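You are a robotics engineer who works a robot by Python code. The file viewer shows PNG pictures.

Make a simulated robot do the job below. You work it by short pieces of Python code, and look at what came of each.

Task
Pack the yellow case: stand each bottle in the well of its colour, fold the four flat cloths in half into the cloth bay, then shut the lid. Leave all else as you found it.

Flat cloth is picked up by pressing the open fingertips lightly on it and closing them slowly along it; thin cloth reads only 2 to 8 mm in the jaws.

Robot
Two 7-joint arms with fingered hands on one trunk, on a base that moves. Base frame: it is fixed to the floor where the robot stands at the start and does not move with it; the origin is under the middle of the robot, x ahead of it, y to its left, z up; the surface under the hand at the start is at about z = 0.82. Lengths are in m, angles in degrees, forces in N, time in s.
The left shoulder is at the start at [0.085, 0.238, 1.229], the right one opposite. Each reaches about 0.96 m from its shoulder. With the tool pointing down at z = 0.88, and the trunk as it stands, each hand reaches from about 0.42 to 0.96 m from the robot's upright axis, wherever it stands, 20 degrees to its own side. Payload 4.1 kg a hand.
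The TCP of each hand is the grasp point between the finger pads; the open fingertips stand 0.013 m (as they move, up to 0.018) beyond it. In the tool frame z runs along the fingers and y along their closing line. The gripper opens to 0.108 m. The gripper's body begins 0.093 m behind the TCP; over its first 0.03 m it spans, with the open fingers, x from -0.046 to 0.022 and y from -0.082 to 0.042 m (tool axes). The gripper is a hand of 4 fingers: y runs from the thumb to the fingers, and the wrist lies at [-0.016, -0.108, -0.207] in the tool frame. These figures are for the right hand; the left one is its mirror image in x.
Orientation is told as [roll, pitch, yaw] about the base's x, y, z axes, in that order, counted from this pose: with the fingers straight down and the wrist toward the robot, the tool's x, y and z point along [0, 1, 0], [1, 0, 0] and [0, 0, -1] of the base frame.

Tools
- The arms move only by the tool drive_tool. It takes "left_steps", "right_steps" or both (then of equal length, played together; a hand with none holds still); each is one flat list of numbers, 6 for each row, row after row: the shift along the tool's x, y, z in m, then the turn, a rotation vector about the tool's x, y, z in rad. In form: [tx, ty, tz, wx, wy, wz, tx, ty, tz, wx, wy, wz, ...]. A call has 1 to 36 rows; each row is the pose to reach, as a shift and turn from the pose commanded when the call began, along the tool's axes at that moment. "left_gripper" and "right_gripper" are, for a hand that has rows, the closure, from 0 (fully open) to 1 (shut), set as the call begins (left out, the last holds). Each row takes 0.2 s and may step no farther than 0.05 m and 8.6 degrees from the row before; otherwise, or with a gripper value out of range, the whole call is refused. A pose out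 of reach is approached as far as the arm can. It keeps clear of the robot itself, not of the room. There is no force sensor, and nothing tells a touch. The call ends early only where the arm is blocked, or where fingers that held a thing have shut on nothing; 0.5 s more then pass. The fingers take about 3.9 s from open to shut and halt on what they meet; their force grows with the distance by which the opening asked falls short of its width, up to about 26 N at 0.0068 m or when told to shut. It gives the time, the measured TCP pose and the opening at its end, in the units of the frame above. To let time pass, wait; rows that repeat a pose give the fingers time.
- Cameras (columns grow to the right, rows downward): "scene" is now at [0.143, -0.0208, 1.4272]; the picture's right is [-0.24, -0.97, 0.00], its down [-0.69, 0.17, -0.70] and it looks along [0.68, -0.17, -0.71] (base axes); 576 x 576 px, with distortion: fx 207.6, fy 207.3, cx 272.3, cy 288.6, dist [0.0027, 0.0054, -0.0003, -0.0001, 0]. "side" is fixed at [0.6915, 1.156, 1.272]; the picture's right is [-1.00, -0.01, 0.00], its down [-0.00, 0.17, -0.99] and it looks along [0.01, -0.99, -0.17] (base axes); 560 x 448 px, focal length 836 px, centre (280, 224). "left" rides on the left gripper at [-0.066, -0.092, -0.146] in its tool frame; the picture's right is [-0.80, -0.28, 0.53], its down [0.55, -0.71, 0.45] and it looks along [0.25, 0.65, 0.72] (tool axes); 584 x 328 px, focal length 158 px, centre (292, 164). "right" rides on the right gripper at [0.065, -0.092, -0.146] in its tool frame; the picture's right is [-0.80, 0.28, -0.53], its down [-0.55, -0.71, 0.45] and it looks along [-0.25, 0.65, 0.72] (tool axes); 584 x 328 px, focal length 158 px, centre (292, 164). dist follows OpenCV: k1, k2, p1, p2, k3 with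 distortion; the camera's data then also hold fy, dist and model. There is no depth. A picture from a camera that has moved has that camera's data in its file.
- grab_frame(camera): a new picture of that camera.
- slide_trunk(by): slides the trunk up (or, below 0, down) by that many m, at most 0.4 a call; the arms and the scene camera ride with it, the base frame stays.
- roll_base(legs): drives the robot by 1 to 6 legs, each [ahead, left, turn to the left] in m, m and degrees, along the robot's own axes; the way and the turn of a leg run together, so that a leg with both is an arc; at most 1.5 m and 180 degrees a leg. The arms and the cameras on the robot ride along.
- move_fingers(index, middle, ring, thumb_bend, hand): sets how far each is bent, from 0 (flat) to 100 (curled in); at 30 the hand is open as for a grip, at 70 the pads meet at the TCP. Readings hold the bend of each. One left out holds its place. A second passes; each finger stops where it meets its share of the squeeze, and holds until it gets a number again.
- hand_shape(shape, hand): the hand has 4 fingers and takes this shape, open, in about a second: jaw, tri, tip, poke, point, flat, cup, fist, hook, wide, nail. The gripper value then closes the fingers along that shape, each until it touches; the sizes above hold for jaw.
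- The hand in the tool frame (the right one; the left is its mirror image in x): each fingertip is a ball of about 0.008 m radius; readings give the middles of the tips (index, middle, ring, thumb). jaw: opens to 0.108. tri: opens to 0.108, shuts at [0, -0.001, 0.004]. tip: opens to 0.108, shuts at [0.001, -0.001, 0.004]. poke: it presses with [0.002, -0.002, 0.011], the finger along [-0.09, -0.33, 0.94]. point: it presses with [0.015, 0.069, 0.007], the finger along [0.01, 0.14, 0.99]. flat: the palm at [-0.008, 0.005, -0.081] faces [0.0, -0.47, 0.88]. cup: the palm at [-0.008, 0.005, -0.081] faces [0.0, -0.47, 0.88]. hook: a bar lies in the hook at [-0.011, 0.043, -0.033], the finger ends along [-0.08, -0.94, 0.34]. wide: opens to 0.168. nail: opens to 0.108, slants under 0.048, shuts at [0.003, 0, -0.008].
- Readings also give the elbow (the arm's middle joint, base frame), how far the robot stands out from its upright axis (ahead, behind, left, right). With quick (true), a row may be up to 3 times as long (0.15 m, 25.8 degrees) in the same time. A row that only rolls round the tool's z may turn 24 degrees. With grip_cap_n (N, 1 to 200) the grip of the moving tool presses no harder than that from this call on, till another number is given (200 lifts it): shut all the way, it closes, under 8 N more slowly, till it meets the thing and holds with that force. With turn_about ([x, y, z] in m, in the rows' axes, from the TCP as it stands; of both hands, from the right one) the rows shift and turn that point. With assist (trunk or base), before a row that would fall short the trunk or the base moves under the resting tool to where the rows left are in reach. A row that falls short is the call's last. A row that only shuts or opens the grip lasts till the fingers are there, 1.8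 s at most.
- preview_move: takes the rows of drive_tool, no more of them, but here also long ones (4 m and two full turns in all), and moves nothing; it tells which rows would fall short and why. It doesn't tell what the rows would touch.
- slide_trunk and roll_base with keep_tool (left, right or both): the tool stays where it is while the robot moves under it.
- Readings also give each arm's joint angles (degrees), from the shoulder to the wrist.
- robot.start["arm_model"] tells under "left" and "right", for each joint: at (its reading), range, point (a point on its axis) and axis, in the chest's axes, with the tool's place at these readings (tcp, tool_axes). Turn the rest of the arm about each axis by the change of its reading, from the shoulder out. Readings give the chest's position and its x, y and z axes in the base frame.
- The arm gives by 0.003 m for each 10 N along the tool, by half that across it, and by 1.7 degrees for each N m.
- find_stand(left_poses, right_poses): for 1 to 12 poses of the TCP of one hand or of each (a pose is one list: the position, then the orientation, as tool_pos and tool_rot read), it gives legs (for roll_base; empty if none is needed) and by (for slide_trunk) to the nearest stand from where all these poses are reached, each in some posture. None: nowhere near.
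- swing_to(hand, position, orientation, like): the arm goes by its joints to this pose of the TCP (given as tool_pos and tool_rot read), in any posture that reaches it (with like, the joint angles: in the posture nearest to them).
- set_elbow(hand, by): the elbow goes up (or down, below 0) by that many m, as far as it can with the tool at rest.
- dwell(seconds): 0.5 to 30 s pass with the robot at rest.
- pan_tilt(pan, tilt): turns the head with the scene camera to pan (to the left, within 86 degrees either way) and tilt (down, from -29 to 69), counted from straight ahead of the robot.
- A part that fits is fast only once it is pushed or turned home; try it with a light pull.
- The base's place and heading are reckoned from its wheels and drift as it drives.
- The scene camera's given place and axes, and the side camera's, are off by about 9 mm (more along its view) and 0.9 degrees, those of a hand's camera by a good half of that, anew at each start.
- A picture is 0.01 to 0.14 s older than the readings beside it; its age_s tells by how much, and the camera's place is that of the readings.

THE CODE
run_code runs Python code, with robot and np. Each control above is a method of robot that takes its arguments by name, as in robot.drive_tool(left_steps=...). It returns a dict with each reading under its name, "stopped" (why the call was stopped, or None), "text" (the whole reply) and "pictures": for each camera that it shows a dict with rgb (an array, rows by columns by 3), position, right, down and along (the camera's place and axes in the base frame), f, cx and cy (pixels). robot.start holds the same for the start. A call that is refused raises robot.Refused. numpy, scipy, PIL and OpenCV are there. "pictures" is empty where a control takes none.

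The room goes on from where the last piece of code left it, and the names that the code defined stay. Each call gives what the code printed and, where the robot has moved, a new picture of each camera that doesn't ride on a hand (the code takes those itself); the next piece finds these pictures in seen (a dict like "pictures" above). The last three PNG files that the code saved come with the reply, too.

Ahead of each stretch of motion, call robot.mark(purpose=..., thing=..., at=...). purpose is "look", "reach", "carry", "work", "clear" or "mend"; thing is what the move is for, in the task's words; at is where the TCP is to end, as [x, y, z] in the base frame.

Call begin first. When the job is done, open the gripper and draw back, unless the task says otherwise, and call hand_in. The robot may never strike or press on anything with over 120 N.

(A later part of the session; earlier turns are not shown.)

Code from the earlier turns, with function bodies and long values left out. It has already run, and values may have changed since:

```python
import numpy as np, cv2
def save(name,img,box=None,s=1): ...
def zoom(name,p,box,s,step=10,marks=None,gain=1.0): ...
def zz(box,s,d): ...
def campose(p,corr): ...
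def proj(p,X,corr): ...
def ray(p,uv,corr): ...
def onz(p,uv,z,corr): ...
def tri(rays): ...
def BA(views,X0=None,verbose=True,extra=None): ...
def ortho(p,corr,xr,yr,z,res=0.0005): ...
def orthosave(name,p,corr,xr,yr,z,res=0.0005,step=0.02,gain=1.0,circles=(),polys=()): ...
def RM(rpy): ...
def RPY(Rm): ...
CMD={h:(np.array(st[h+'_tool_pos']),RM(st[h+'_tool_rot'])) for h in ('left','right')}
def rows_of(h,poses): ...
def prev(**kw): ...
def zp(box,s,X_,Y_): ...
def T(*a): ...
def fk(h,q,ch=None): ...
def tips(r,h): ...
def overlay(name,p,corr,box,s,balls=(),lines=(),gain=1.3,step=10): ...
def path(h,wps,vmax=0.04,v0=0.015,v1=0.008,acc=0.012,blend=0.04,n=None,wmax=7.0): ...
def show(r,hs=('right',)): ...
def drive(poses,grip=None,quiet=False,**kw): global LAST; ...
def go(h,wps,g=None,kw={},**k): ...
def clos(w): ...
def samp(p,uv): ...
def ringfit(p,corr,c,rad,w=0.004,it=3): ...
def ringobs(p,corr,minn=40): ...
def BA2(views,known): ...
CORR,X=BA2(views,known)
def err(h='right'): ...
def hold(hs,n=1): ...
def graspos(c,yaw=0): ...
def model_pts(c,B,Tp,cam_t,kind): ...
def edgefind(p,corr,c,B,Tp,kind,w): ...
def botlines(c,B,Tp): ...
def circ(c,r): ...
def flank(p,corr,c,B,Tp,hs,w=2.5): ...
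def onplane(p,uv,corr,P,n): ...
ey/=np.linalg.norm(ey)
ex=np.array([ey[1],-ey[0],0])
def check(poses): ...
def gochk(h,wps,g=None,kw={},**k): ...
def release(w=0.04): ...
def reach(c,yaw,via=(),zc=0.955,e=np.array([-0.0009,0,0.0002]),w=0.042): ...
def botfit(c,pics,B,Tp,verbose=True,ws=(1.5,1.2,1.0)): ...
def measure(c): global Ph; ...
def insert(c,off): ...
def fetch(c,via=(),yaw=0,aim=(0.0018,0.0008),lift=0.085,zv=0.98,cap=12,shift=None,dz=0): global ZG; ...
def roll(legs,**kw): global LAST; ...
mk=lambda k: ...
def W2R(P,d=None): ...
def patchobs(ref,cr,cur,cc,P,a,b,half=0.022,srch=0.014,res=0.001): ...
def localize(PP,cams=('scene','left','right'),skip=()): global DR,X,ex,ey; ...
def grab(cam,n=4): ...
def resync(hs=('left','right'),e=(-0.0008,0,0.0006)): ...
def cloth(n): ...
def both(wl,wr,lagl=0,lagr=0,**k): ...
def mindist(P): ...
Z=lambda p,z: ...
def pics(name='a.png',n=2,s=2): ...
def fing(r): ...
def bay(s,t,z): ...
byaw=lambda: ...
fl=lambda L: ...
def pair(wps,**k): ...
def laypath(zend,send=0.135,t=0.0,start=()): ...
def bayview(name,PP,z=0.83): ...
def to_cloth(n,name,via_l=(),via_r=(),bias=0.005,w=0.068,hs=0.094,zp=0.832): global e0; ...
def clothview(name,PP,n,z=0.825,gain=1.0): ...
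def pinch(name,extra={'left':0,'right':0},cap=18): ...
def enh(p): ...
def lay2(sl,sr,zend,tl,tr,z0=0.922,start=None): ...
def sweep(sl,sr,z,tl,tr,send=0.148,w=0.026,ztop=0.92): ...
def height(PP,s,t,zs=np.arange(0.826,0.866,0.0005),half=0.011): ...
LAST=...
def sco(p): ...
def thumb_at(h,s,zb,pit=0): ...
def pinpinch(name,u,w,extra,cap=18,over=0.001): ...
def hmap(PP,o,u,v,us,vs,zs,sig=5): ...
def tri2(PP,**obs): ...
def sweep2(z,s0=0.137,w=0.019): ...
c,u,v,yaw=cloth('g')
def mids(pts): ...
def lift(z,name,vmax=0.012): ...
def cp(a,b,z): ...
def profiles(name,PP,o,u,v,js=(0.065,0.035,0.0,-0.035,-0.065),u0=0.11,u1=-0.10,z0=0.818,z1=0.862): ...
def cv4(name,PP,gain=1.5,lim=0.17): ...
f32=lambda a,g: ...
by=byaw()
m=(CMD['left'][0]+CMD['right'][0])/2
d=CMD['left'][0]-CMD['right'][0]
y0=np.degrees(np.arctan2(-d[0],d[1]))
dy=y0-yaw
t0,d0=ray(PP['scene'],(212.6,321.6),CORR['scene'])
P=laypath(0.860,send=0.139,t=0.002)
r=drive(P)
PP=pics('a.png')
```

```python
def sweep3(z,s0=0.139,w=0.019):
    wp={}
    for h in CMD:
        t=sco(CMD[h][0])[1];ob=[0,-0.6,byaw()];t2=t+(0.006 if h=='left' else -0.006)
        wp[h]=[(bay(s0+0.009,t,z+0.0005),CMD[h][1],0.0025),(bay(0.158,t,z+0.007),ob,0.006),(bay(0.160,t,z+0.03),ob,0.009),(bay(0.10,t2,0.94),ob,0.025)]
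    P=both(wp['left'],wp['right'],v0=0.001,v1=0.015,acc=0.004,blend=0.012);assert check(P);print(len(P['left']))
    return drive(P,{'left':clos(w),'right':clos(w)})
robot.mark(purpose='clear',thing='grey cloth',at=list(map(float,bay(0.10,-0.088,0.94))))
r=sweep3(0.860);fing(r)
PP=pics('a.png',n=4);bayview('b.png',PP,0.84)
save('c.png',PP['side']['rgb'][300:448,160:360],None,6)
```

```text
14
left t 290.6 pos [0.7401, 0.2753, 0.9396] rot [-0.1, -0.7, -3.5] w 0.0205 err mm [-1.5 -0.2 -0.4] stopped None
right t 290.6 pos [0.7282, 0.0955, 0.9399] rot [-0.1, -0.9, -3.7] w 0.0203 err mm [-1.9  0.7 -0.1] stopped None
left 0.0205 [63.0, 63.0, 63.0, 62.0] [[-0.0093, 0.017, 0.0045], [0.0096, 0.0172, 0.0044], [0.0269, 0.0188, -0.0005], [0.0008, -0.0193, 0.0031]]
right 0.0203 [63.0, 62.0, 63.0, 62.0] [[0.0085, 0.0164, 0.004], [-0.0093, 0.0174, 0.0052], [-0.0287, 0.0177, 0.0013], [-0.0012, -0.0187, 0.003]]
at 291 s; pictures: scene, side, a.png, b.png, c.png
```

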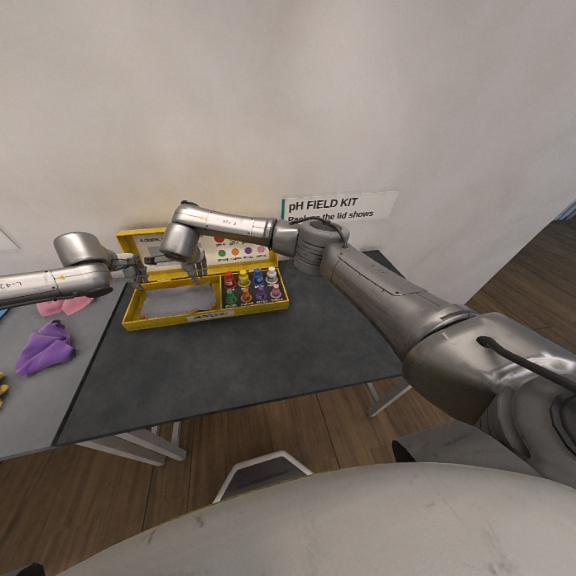

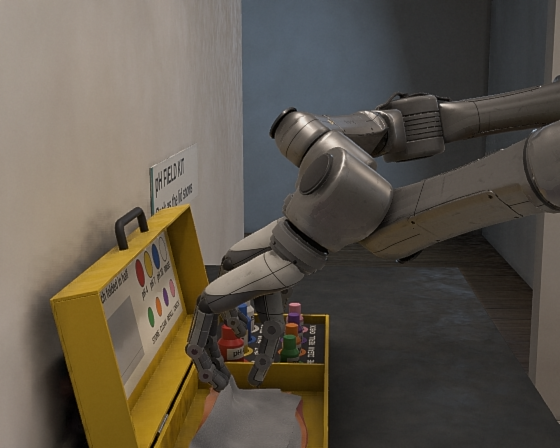

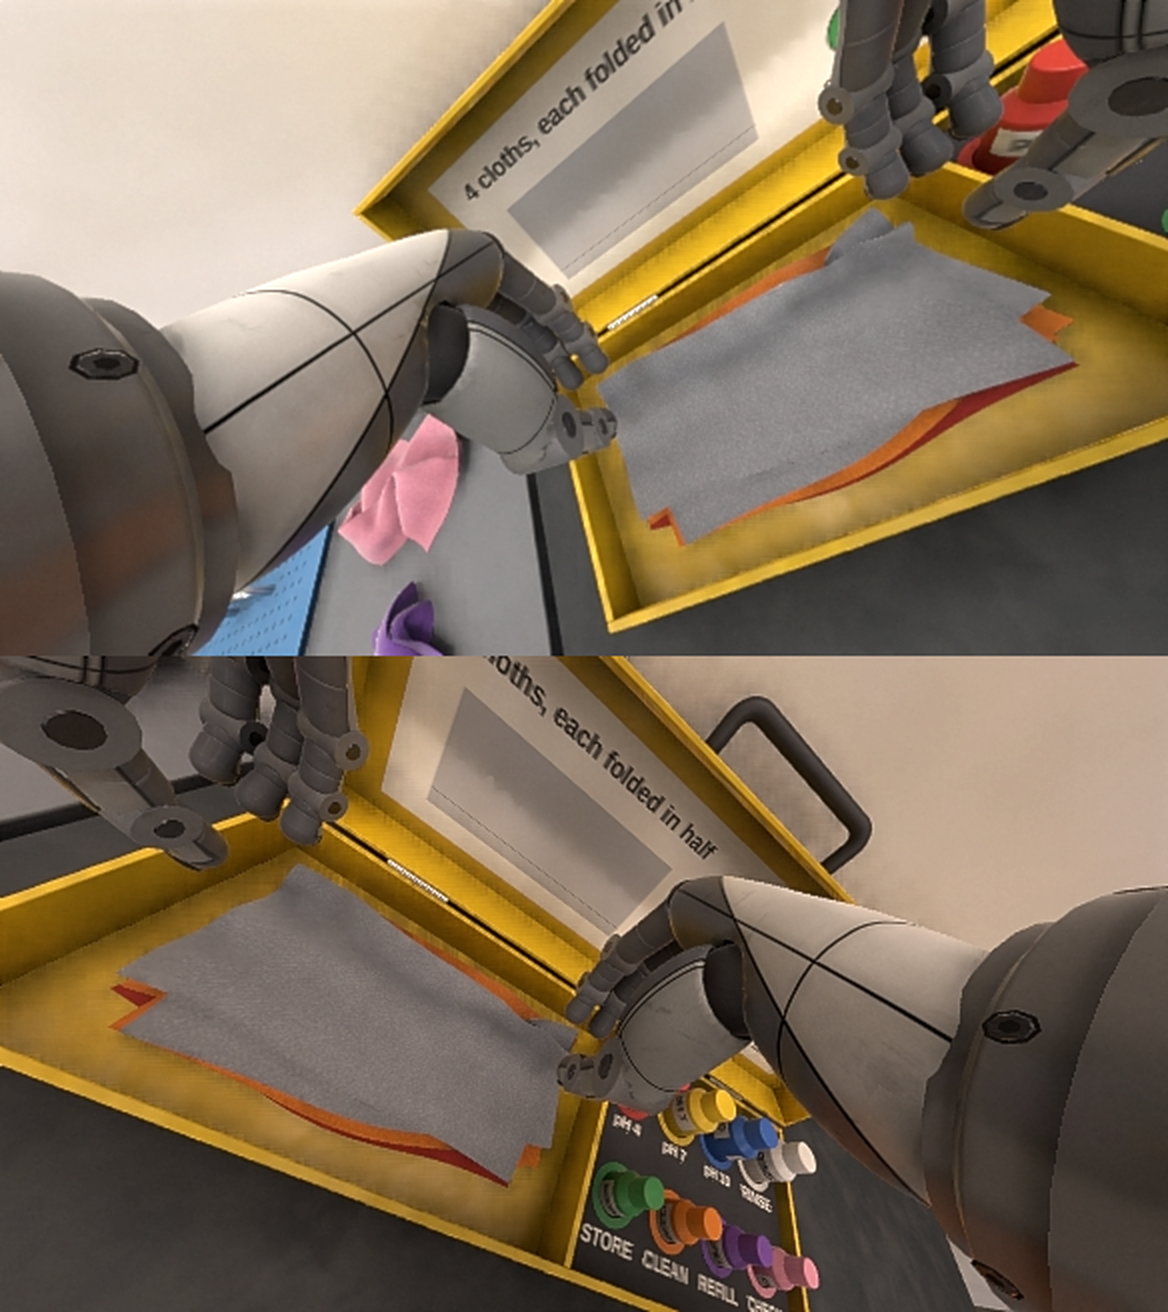

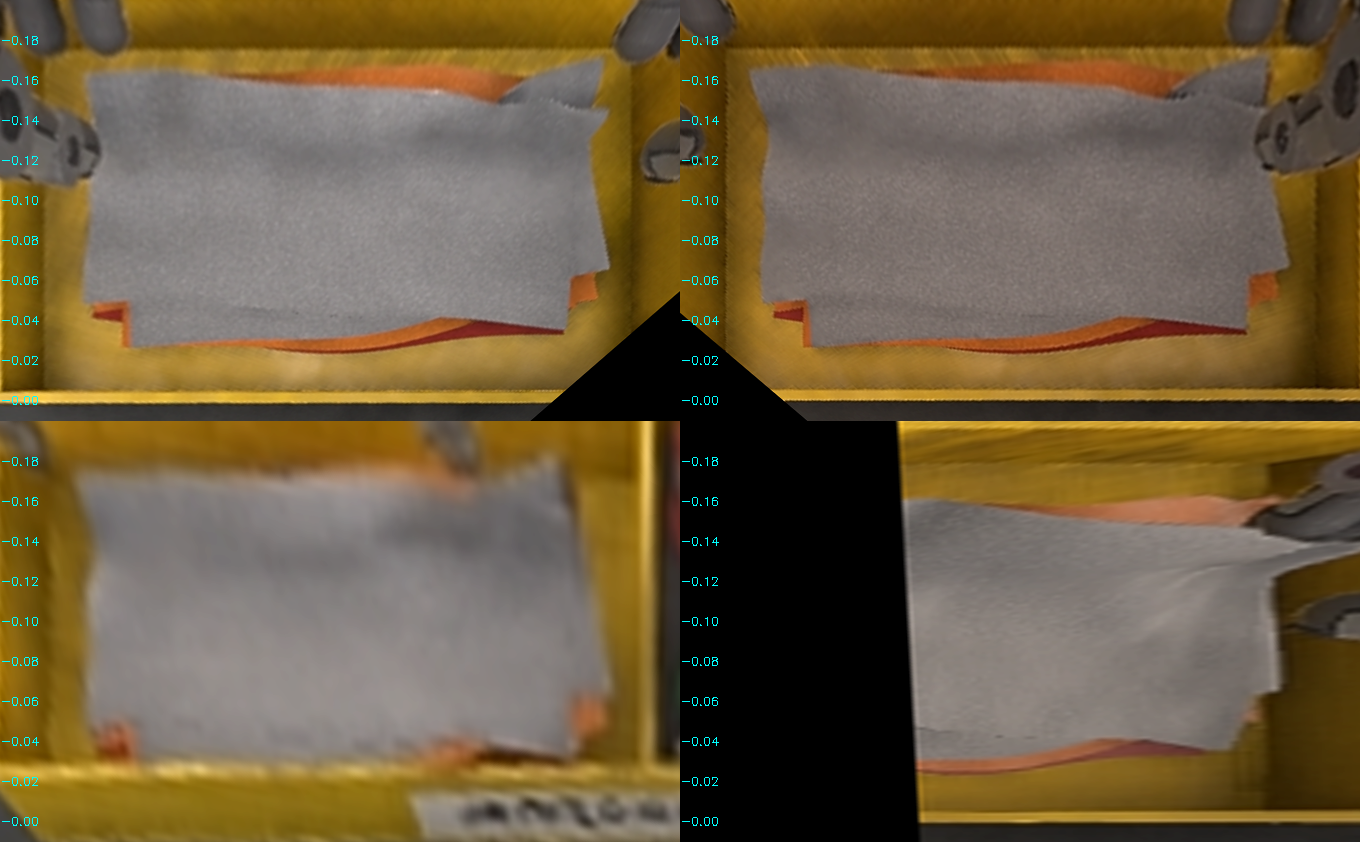

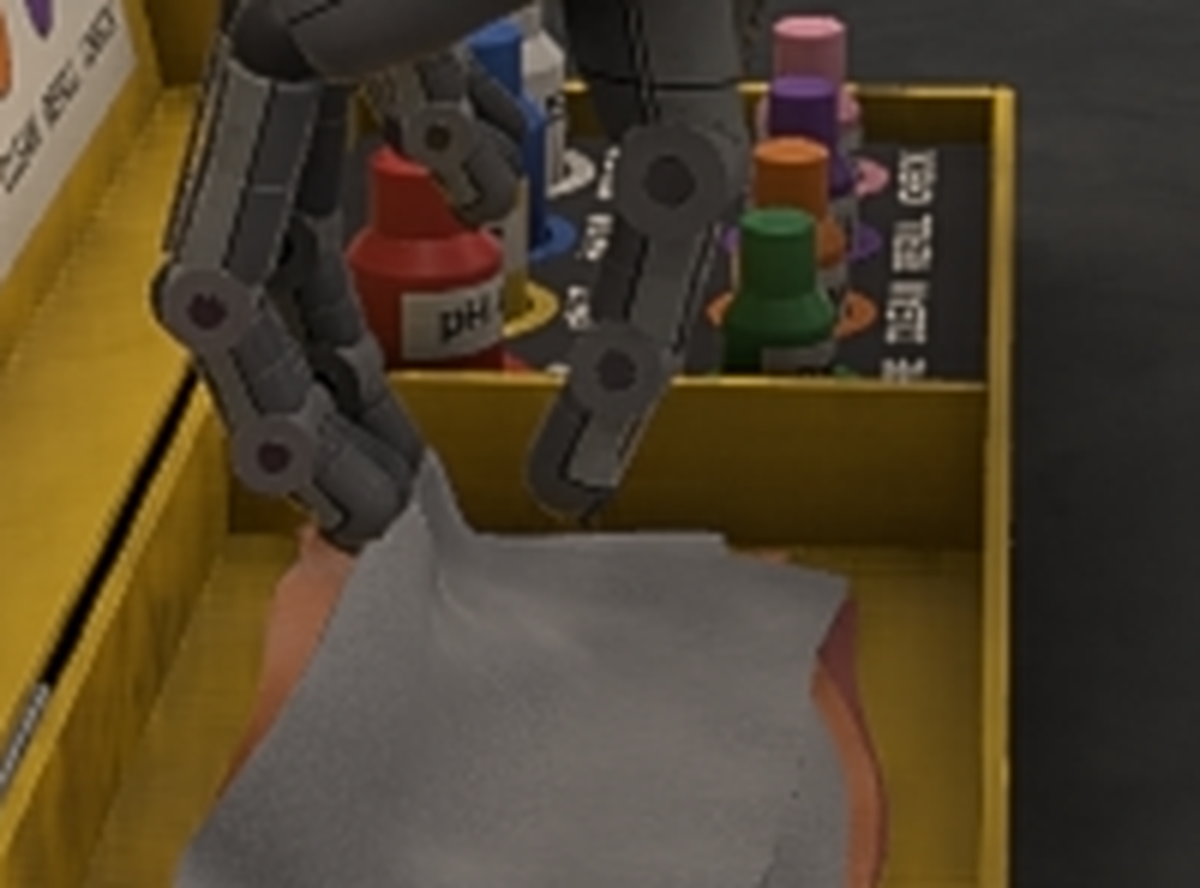

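```python
PP={k:grab(k,12) for k in ['left','right','side','scene']}
save('a.png',np.vstack([f32(PP['left']['rgb'][85:175,390:510],1.8),f32(PP['right']['rgb'][160:250,210:330],2.0)]),None,8)
print('peak1',sco(tri2(PP,left=(455,111.5),side=(231,374.5))))
o_=bay(0,0,0)
def profiles2(name,PP,js,u0=0.19,u1=0.0,z0=0.822,z1=0.88):
    us=np.arange(u0,u1,-0.0005);vs=np.arange(0.15,-0.15,-0.001);zs=np.arange(z0,z1,0.0005)
    vol=hmap(PP,o_,ex,ey,us,vs,zs,sig=3.5);ims=[]
    for vv in js:
        j=int(round((0.15-vv)/0.001));a=np.clip(vol[::-1,:,j],0,1)*255
        a=cv2.resize(a.astype(np.uint8),None,fx=3,fy=2,interpolation=cv2.INTER_NEAREST);a=np.dstack([a]*3).copy()
        for q in np.arange(0,0.19,0.02): cv2.putText(a,'%.2f'%q,(int((u0-q)*6000)-14,12),0,0.4,(0,255,255))
        for z in np.arange(0.83,z1,0.01): cv2.putText(a,'%.3f'%z,(0,int((zs[-1]-z)*4000)+4),0,0.4,(0,255,0))
        cv2.putText(a,'t=%.3f'%vv,(a.shape[1]-130,50),0,0.6,(255,0,0));ims.append(a)
    save(name,np.vstack(ims))
profiles2('b.png',PP,(0.1,0.05,0.0,-0.05,-0.09,-0.11))
for k in X:
    if k[0] in 'lhk': print(k,X[k],sco(X[k]))
```

```text
peak1 [ 0.131  -0.1182  0.8629]
h_L [0.8904 0.1149 1.0506] [ 0.2587 -0.0583  1.0506]
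h_R [ 0.8826 -0.0042  1.0512] [ 0.2586 -0.1776  1.0512]
k_BL [0.8319 0.3357 0.8672] [0.1862 0.1583 0.8672]
k_BR [ 0.7998 -0.2203  0.8675] [ 0.1897 -0.3985  0.8675]
k_DB [0.8096 0.0203 0.8668] [ 0.1841 -0.1578  0.8668]
k_DF [0.6295 0.0317 0.8672] [ 0.0037 -0.158   0.8672]
k_FL [0.646  0.3473 0.8673] [0.     0.158  0.8673]
k_FR [ 0.6105 -0.2081  0.8672] [ 0.     -0.3985  0.8672]
l_TL [0.877  0.3315 1.0534] [0.2315 0.157  1.0534]
l_TR [ 0.842  -0.2229  1.0544] [ 0.232  -0.3984  1.0544]
at 291 s; pictures: a.png, b.png
```

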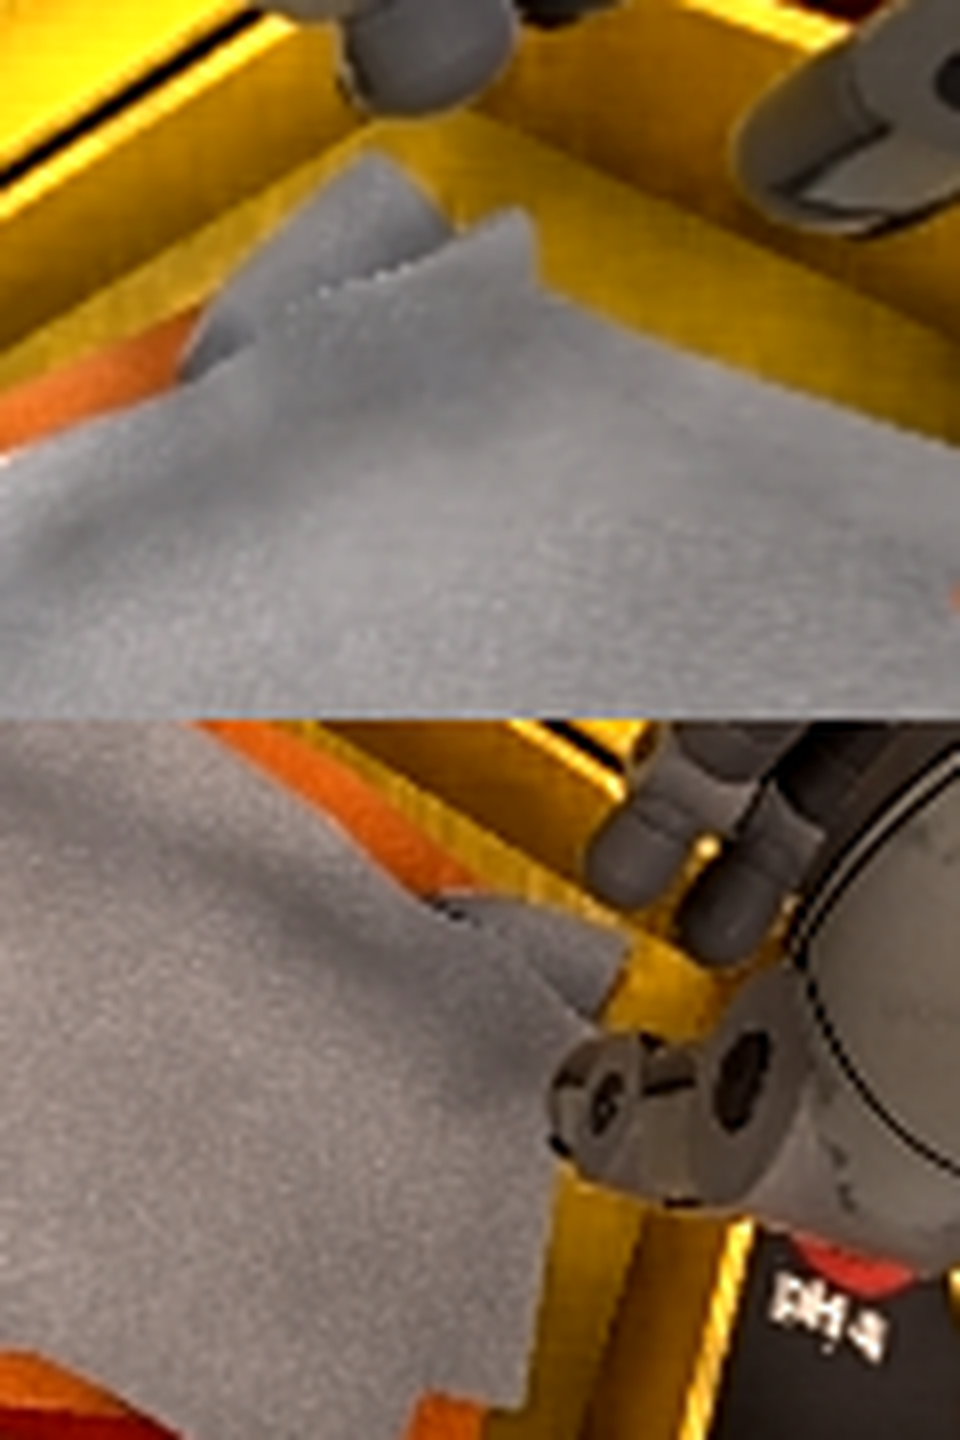

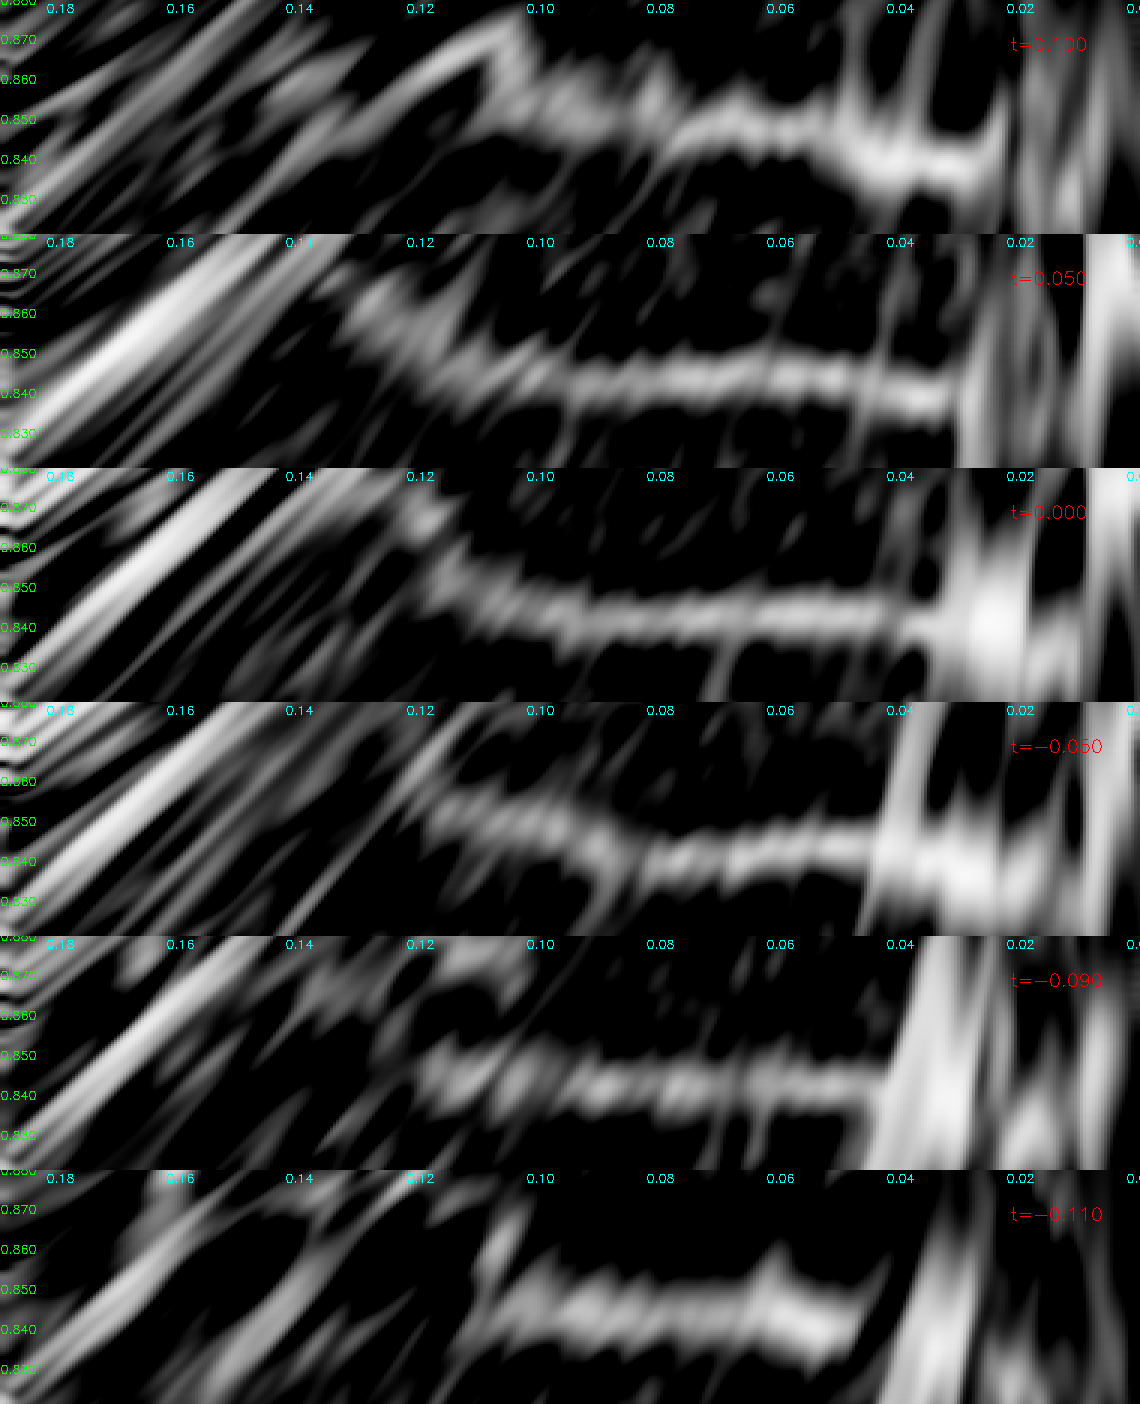

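```python
save('a.png',np.hstack([f32(PP['right']['rgb'][10:120,340:450],1.6),f32(PP['side']['rgb'][190:300,80:190],1.8)]),None,7)
save('b.png',np.hstack([f32(PP['scene']['rgb'][200:250,170:230],1.6)]),None,16)
save('c.png',np.hstack([f32(PP['left']['rgb'][135:185,290:350],1.4),f32(PP['right']['rgb'][85:135,180:240],1.4)]),None,12)
print('peak2',sco(tri2(PP,left=(436.5,104.5),right=(288,187))))
```

```text
peak2 [ 0.148  -0.1091  0.8724]
at 291 s; pictures: a.png, b.png, c.png
```

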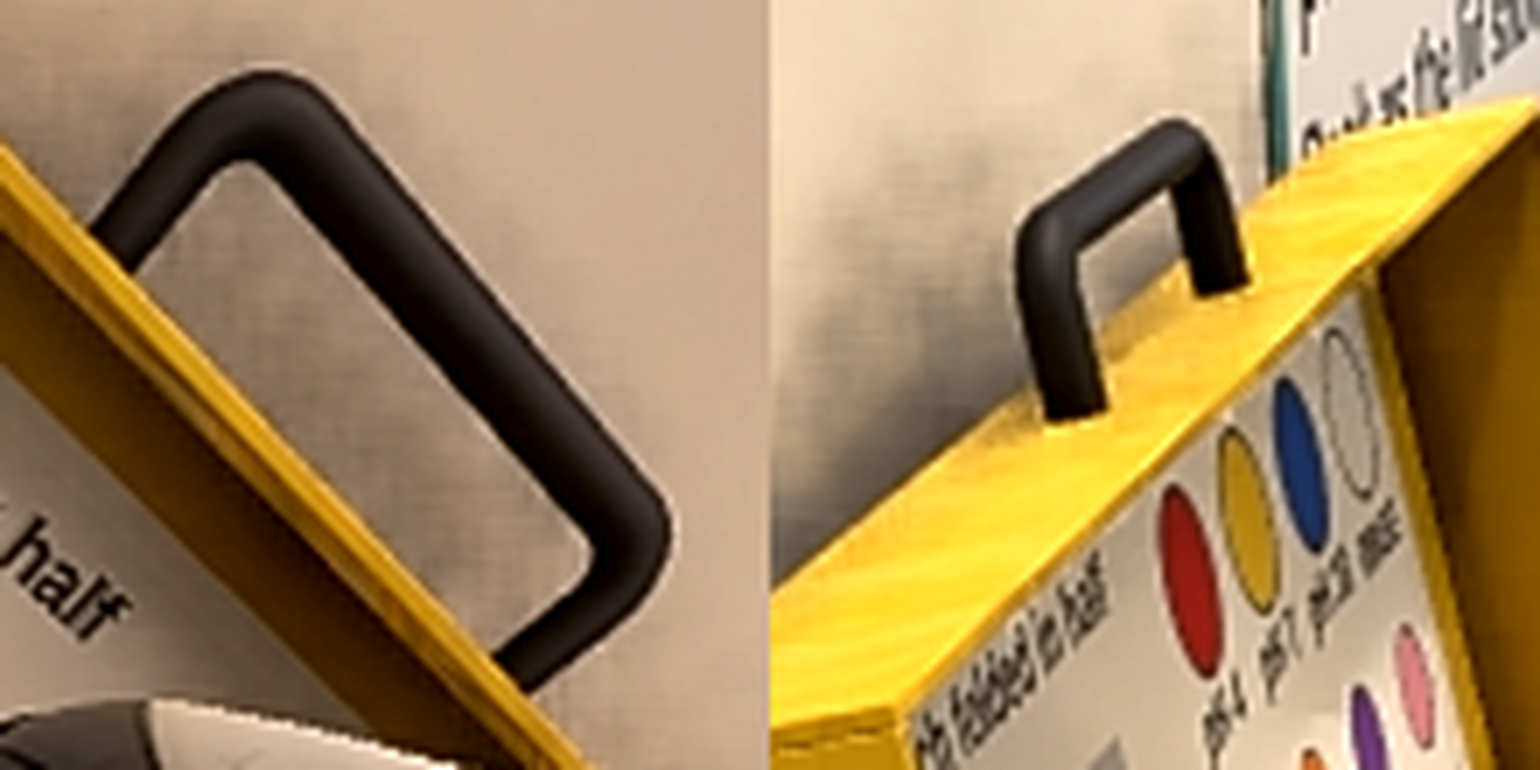

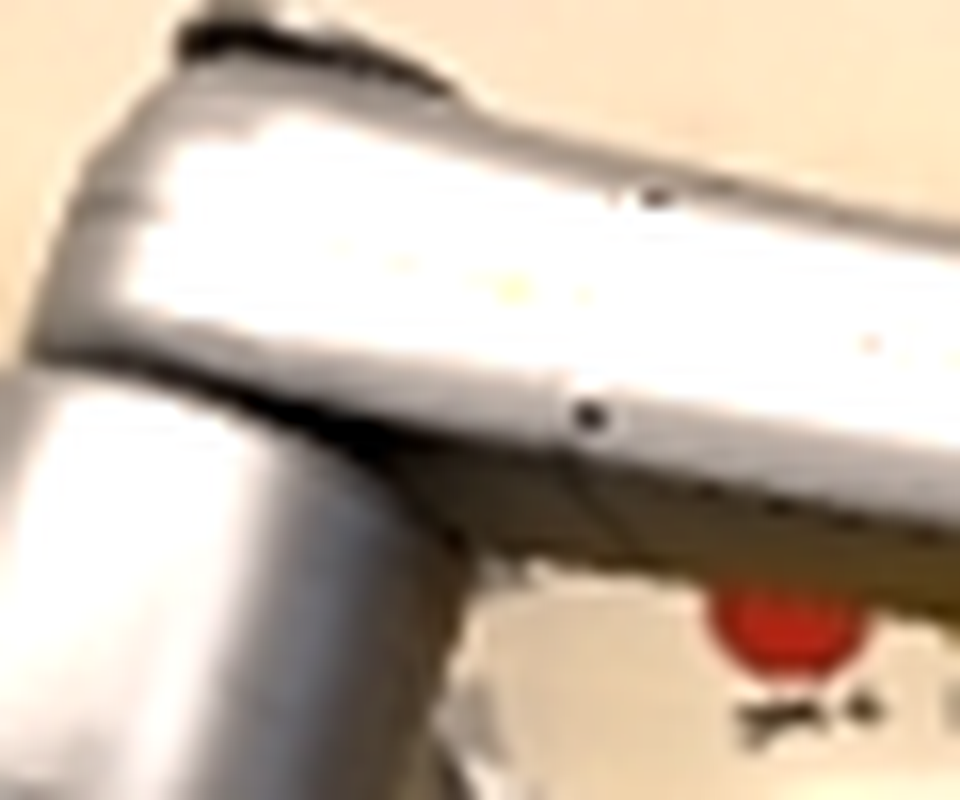

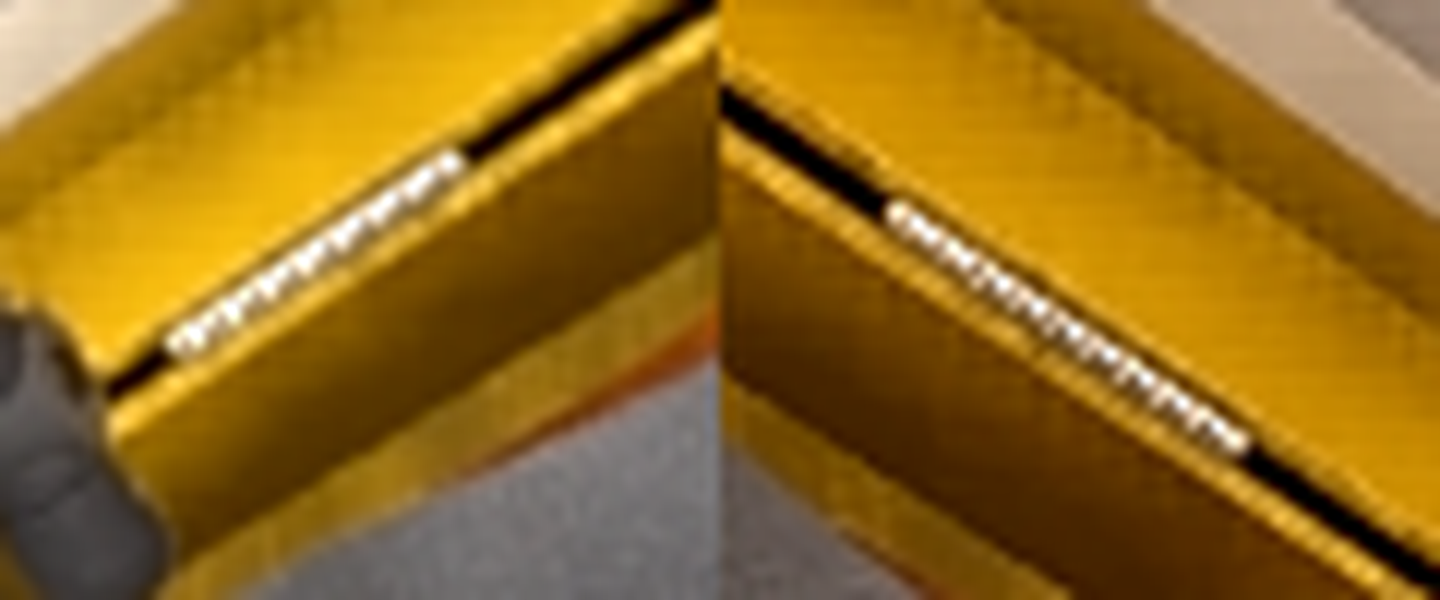

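```python
R7=lambda x,y:(340+x/7-0.5,10+y/7-0.5);S7=lambda x,y:(80+(x-770)/7-0.5,190+y/7-0.5)
print('barL',sco(tri2(PP,right=R7(258,103),side=S7(1043,230))),'barR',sco(tri2(PP,right=R7(645,535),side=S7(1185,146))))
def plane_sz(k,uv):
    t0,d0=ray(PP[k],uv,CORR[k]);a=sco(t0);d=np.array([d0@ex,d0[2]]);n=np.array([-d[1],d[0]]);n/=np.linalg.norm(n);return n,n@a[[0,2]]
def sz(obs):
    A=[plane_sz(*o) for o in obs];return np.linalg.lstsq(np.array([a[0] for a in A]),np.array([a[1] for a in A]),rcond=None)[0]
print('bar axis',sz([('right',R7(400,262)),('right',R7(540,418)),('side',S7(1115,190))]))
for uv in ((424,241),(378,284)): 
    t0,d0=ray(PP['right'],R7(*uv),CORR['right']);a=sco(t0);k=(0.266-a[0])/(d0@ex);print(sco(t0+k*d0))
print('leg width',(1105-1045)/7*1.07/836)
L12=lambda x,y:(290+x/12-0.5,135+y/12-0.5);R12=lambda x,y:(180+(x-720)/12-0.5,85+y/12-0.5)
print('hinge',sco(tri2(PP,left=L12(170,348),right=R12(888,206))),sco(tri2(PP,left=L12(463,155),right=R12(1248,446))))
print(LAST['text'][:1500])
```

```text
barL [ 0.2644 -0.0619  1.0815] barR [ 0.263  -0.17    1.0811]
bar axis [0.2645 1.0808]
[ 0.266  -0.0991  1.0844]
[ 0.266  -0.0989  1.0765]
leg width 0.010970608339029391
hinge [0.1847 0.0837 0.8763] [0.185  0.0341 0.8763]
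time_s: 290.6
left_tool_pos: [0.7401, 0.2753, 0.9396]
left_tool_rot: [-0.1, -0.7, -3.5]
left_gripper_width: 0.0205
left_shape: jaw
left_bend: [63.0, 63.0, 63.0, 62.0]
left_fingertips: [[-0.0093, 0.017, 0.0045], [0.0096, 0.0172, 0.0044], [0.0269, 0.0188, -0.0005], [0.0008, -0.0193, 0.0031]]
left_joint angles: [71.4, 66.2, -86.6, 104.0, 47.2, -49.4, 71.3]
left_elbow: [0.37, 0.508, 1.233]
right_tool_pos: [0.7282, 0.0955, 0.9399]
right_tool_rot: [-0.1, -0.9, -3.7]
right_gripper_width: 0.0203
right_shape: jaw
right_bend: [63.0, 62.0, 63.0, 62.0]
right_fingertips: [[0.0085, 0.0164, 0.004], [-0.0093, 0.0174, 0.0052], [-0.0287, 0.0177, 0.0013], [-0.0012, -0.0187, 0.003]]
right_joint angles: [80.4, 15.1, -65.4, 64.8, -137.3, 77.4, -111.0]
right_elbow: [0.475, -0.218, 1.178]
left joints allow a turn about the tool's z of: [30.0, -30.0]
right joints allow a turn about the tool's z of: [60.0, -40.0]
trunk travel left (down, up): [-0.727, 0.213]
robot x, y, heading: [0.0085, -0.0024, -0.8]
stands out: [0.79, 0.29, 0.6, 0.31]
chest position: [0.0145, 0.0001, 1.2213]
chest axes: [[0.9998, -0.0176, -0.0047], [0.0176, 0.9998, -0.0016], [0.0047, 0.0015, 1.0]]
head pan, tilt: [-13.7, 45.3]
at 291 s; pictures: none, as the robot has not moved
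```

```python
by=byaw();Hs,Hz=0.190,0.869;Bs,Bz=0.2645,1.081;TT=-0.111
Rr=np.hypot(Bs-Hs,Bz-Hz);th0=np.degrees(np.arctan2(Bz-Hz,-(Bs-Hs)));th1=th0-102.7;print(Rr,th0,th1)
def lidpose(th,al,dr=0.0,back=0.0):
    o=[0,al-90,by];p=bay(Hs-(Rr+dr)*np.cos(np.radians(th)),TT,Hz+(Rr+dr)*np.sin(np.radians(th)))
    return p+RM(o)[:,2]*(0.001-back),o
A0,A1=60,36
wr=[(bay(0.115,-0.10,1.04),[0,-12,by]),(bay(0.195,TT,1.14),[0,-28,by]),(*lidpose(th0,A0,back=0.045),0.02),(*lidpose(th0,A0),0.010)]
wl=[(bay(0.0,0.11,0.975),[0,-0.6,by]),(np.array([0.52,0.37,1.0]),[0,-0.6,0])]
arc=[lidpose(th0+(th1-th0)*f,A0+(A1-A0)*f) for f in np.linspace(0.1,1,10)]
print(prev(right=[(w[0],w[1]) for w in wr]+arc+[lidpose(th1,A1,back=0.07),(np.array([0.5,-0.1,1.02]),[0,-25,0])],left=[wl[0]]+[wl[1]]*15))
P=both(wl,wr,vmax=0.04,v0=0.01,v1=0.004,acc=0.01,blend=0.04);print(len(P['left']),check(P))
print([np.round(sco(p),3)[[0,2]] for p,_ in P['right']])
```

```text
0.22470925659616248 109.36224500006078 6.6622450000607785
right hand would fall short: row 15, 16 (row 15: the arm would meet the robot's body; short by 0.037 m and 0.0 degrees; another posture of the arm reaches the last pose; with assist the robot looks for a place from which the rows are in reach)
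left fingertips at the last pose, as now bent (base frame): [[0.536, 0.361, 0.996], [0.536, 0.38, 0.996], [0.537, 0.397, 1.0], [0.5, 0.371, 0.996]]
right fingertips at the last pose, as now bent (base frame): [[0.515, -0.091, 1.023], [0.517, -0.109, 1.023], [0.515, -0.128, 1.027], [0.482, -0.101, 1.009]]
15 True
[array([0.102, 0.954]), array([0.106, 0.977]), array([0.111, 1.01 ]), array([0.124, 1.046]), array([0.145, 1.078]), array([0.168, 1.107]), array([0.187, 1.128]), array([0.206, 1.134]), array([0.225, 1.127]), array([0.238, 1.118]), array([0.246, 1.111]), array([0.251, 1.104]), array([0.256, 1.095]), array([0.261, 1.087]), array([0.265, 1.08 ])]
at 291 s; pictures: scene, side
```

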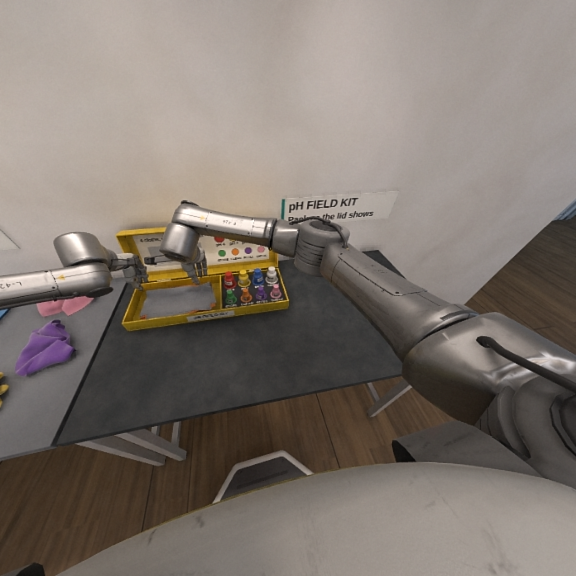

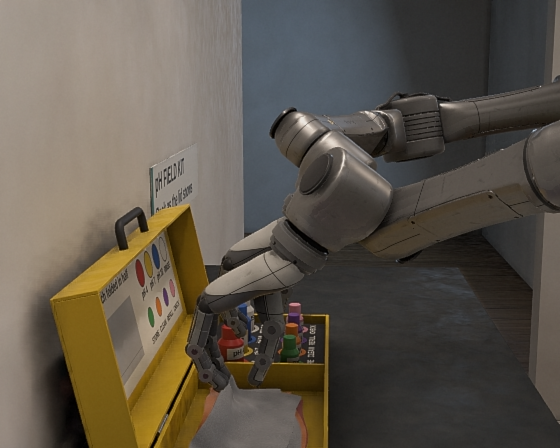

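```python
for A1 in (45,50):
    arc=[lidpose(th0+(th1-th0)*f,A0+(A1-A0)*f) for f in np.linspace(0.1,1,10)]
    print(A1,prev(right=[(w[0],w[1]) for w in wr]+arc+[lidpose(th1,A1,back=0.05),(np.array([0.55,0.02,0.99]),[0,-25,by]),(np.array([0.52,-0.2,1.0]),[0,-3,0])],left=[wl[0]]+[wl[1]]*16))
```

```text
45 every row is in reach
left fingertips at the last pose, as now bent (base frame): [[0.536, 0.361, 0.996], [0.536, 0.38, 0.996], [0.537, 0.397, 1.0], [0.5, 0.371, 0.996]]
right fingertips at the last pose, as now bent (base frame): [[0.535, -0.191, 0.997], [0.537, -0.209, 0.996], [0.536, -0.228, 1.0], [0.499, -0.201, 0.996]]
50 every row is in reach
left fingertips at the last pose, as now bent (base frame): [[0.536, 0.361, 0.996], [0.536, 0.38, 0.996], [0.537, 0.397, 1.0], [0.5, 0.371, 0.996]]
right fingertips at the last pose, as now bent (base frame): [[0.535, -0.191, 0.997], [0.537, -0.209, 0.996], [0.536, -0.228, 1.0], [0.499, -0.201, 0.996]]
at 291 s; pictures: scene, side
```

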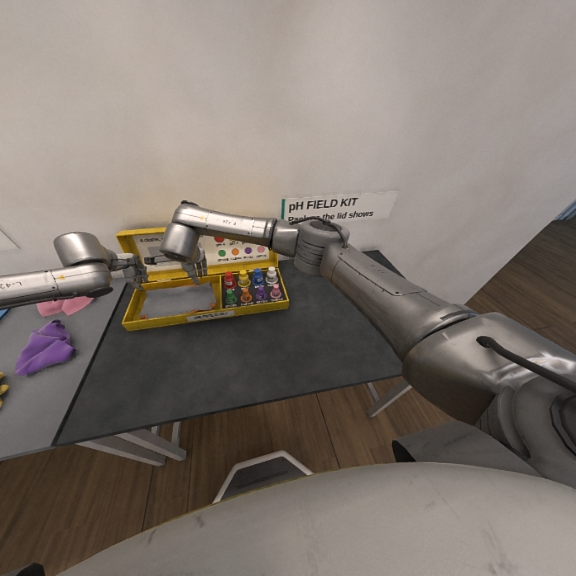

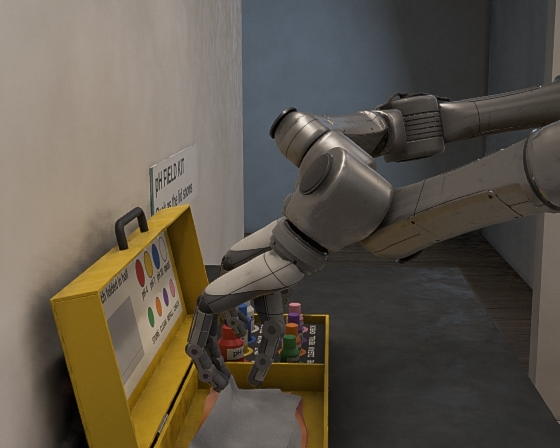

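```python
A1=45
P=both(wl,wr,vmax=0.04,v0=0.01,v1=0.004,acc=0.01,blend=0.04);assert check(P)
robot.mark(purpose='reach',thing='lid',at=list(map(float,P['right'][-1][0])))
r=drive(P,{'left':0.0,'right':clos(0.03)});fing(r)
print([sco(p) for p in tips(r,'right')])
PP=pics('a.png',n=3)
save('b.png',f32(PP['side']['rgb'][150:270,80:220],1.6),None,8)
```

```text
left t 294.3 pos [0.5188, 0.3697, 0.9995] rot [-0.1, -0.7, 0.2] w 0.1046 err mm [-1.2 -0.3 -0.5] stopped None
right t 294.3 pos [0.892, 0.0629, 1.0805] rot [0.1, -29.9, -3.9] w 0.0292 err mm [-1.3  1.   0.4] stopped None
left 0.1046 [30.0, 30.0, 30.0, 31.0] [[-0.009, 0.0611, 0.004], [0.0104, 0.0624, 0.0035], [0.0282, 0.0625, 0.0006], [0.0078, -0.062, 0.0019]]
right 0.0292 [59.0, 59.0, 59.0, 59.0] [[0.0091, 0.0225, 0.0041], [-0.0087, 0.0234, 0.0046], [-0.0284, 0.0228, 0.0011], [-0.0012, -0.0229, 0.0036]]
[array([ 0.2852, -0.101 ,  1.0882]), array([ 0.2862, -0.1188,  1.0882]), array([ 0.2839, -0.1385,  1.0909]), array([ 0.2456, -0.1112,  1.066 ])]
at 294 s; pictures: scene, side, a.png, b.png
```

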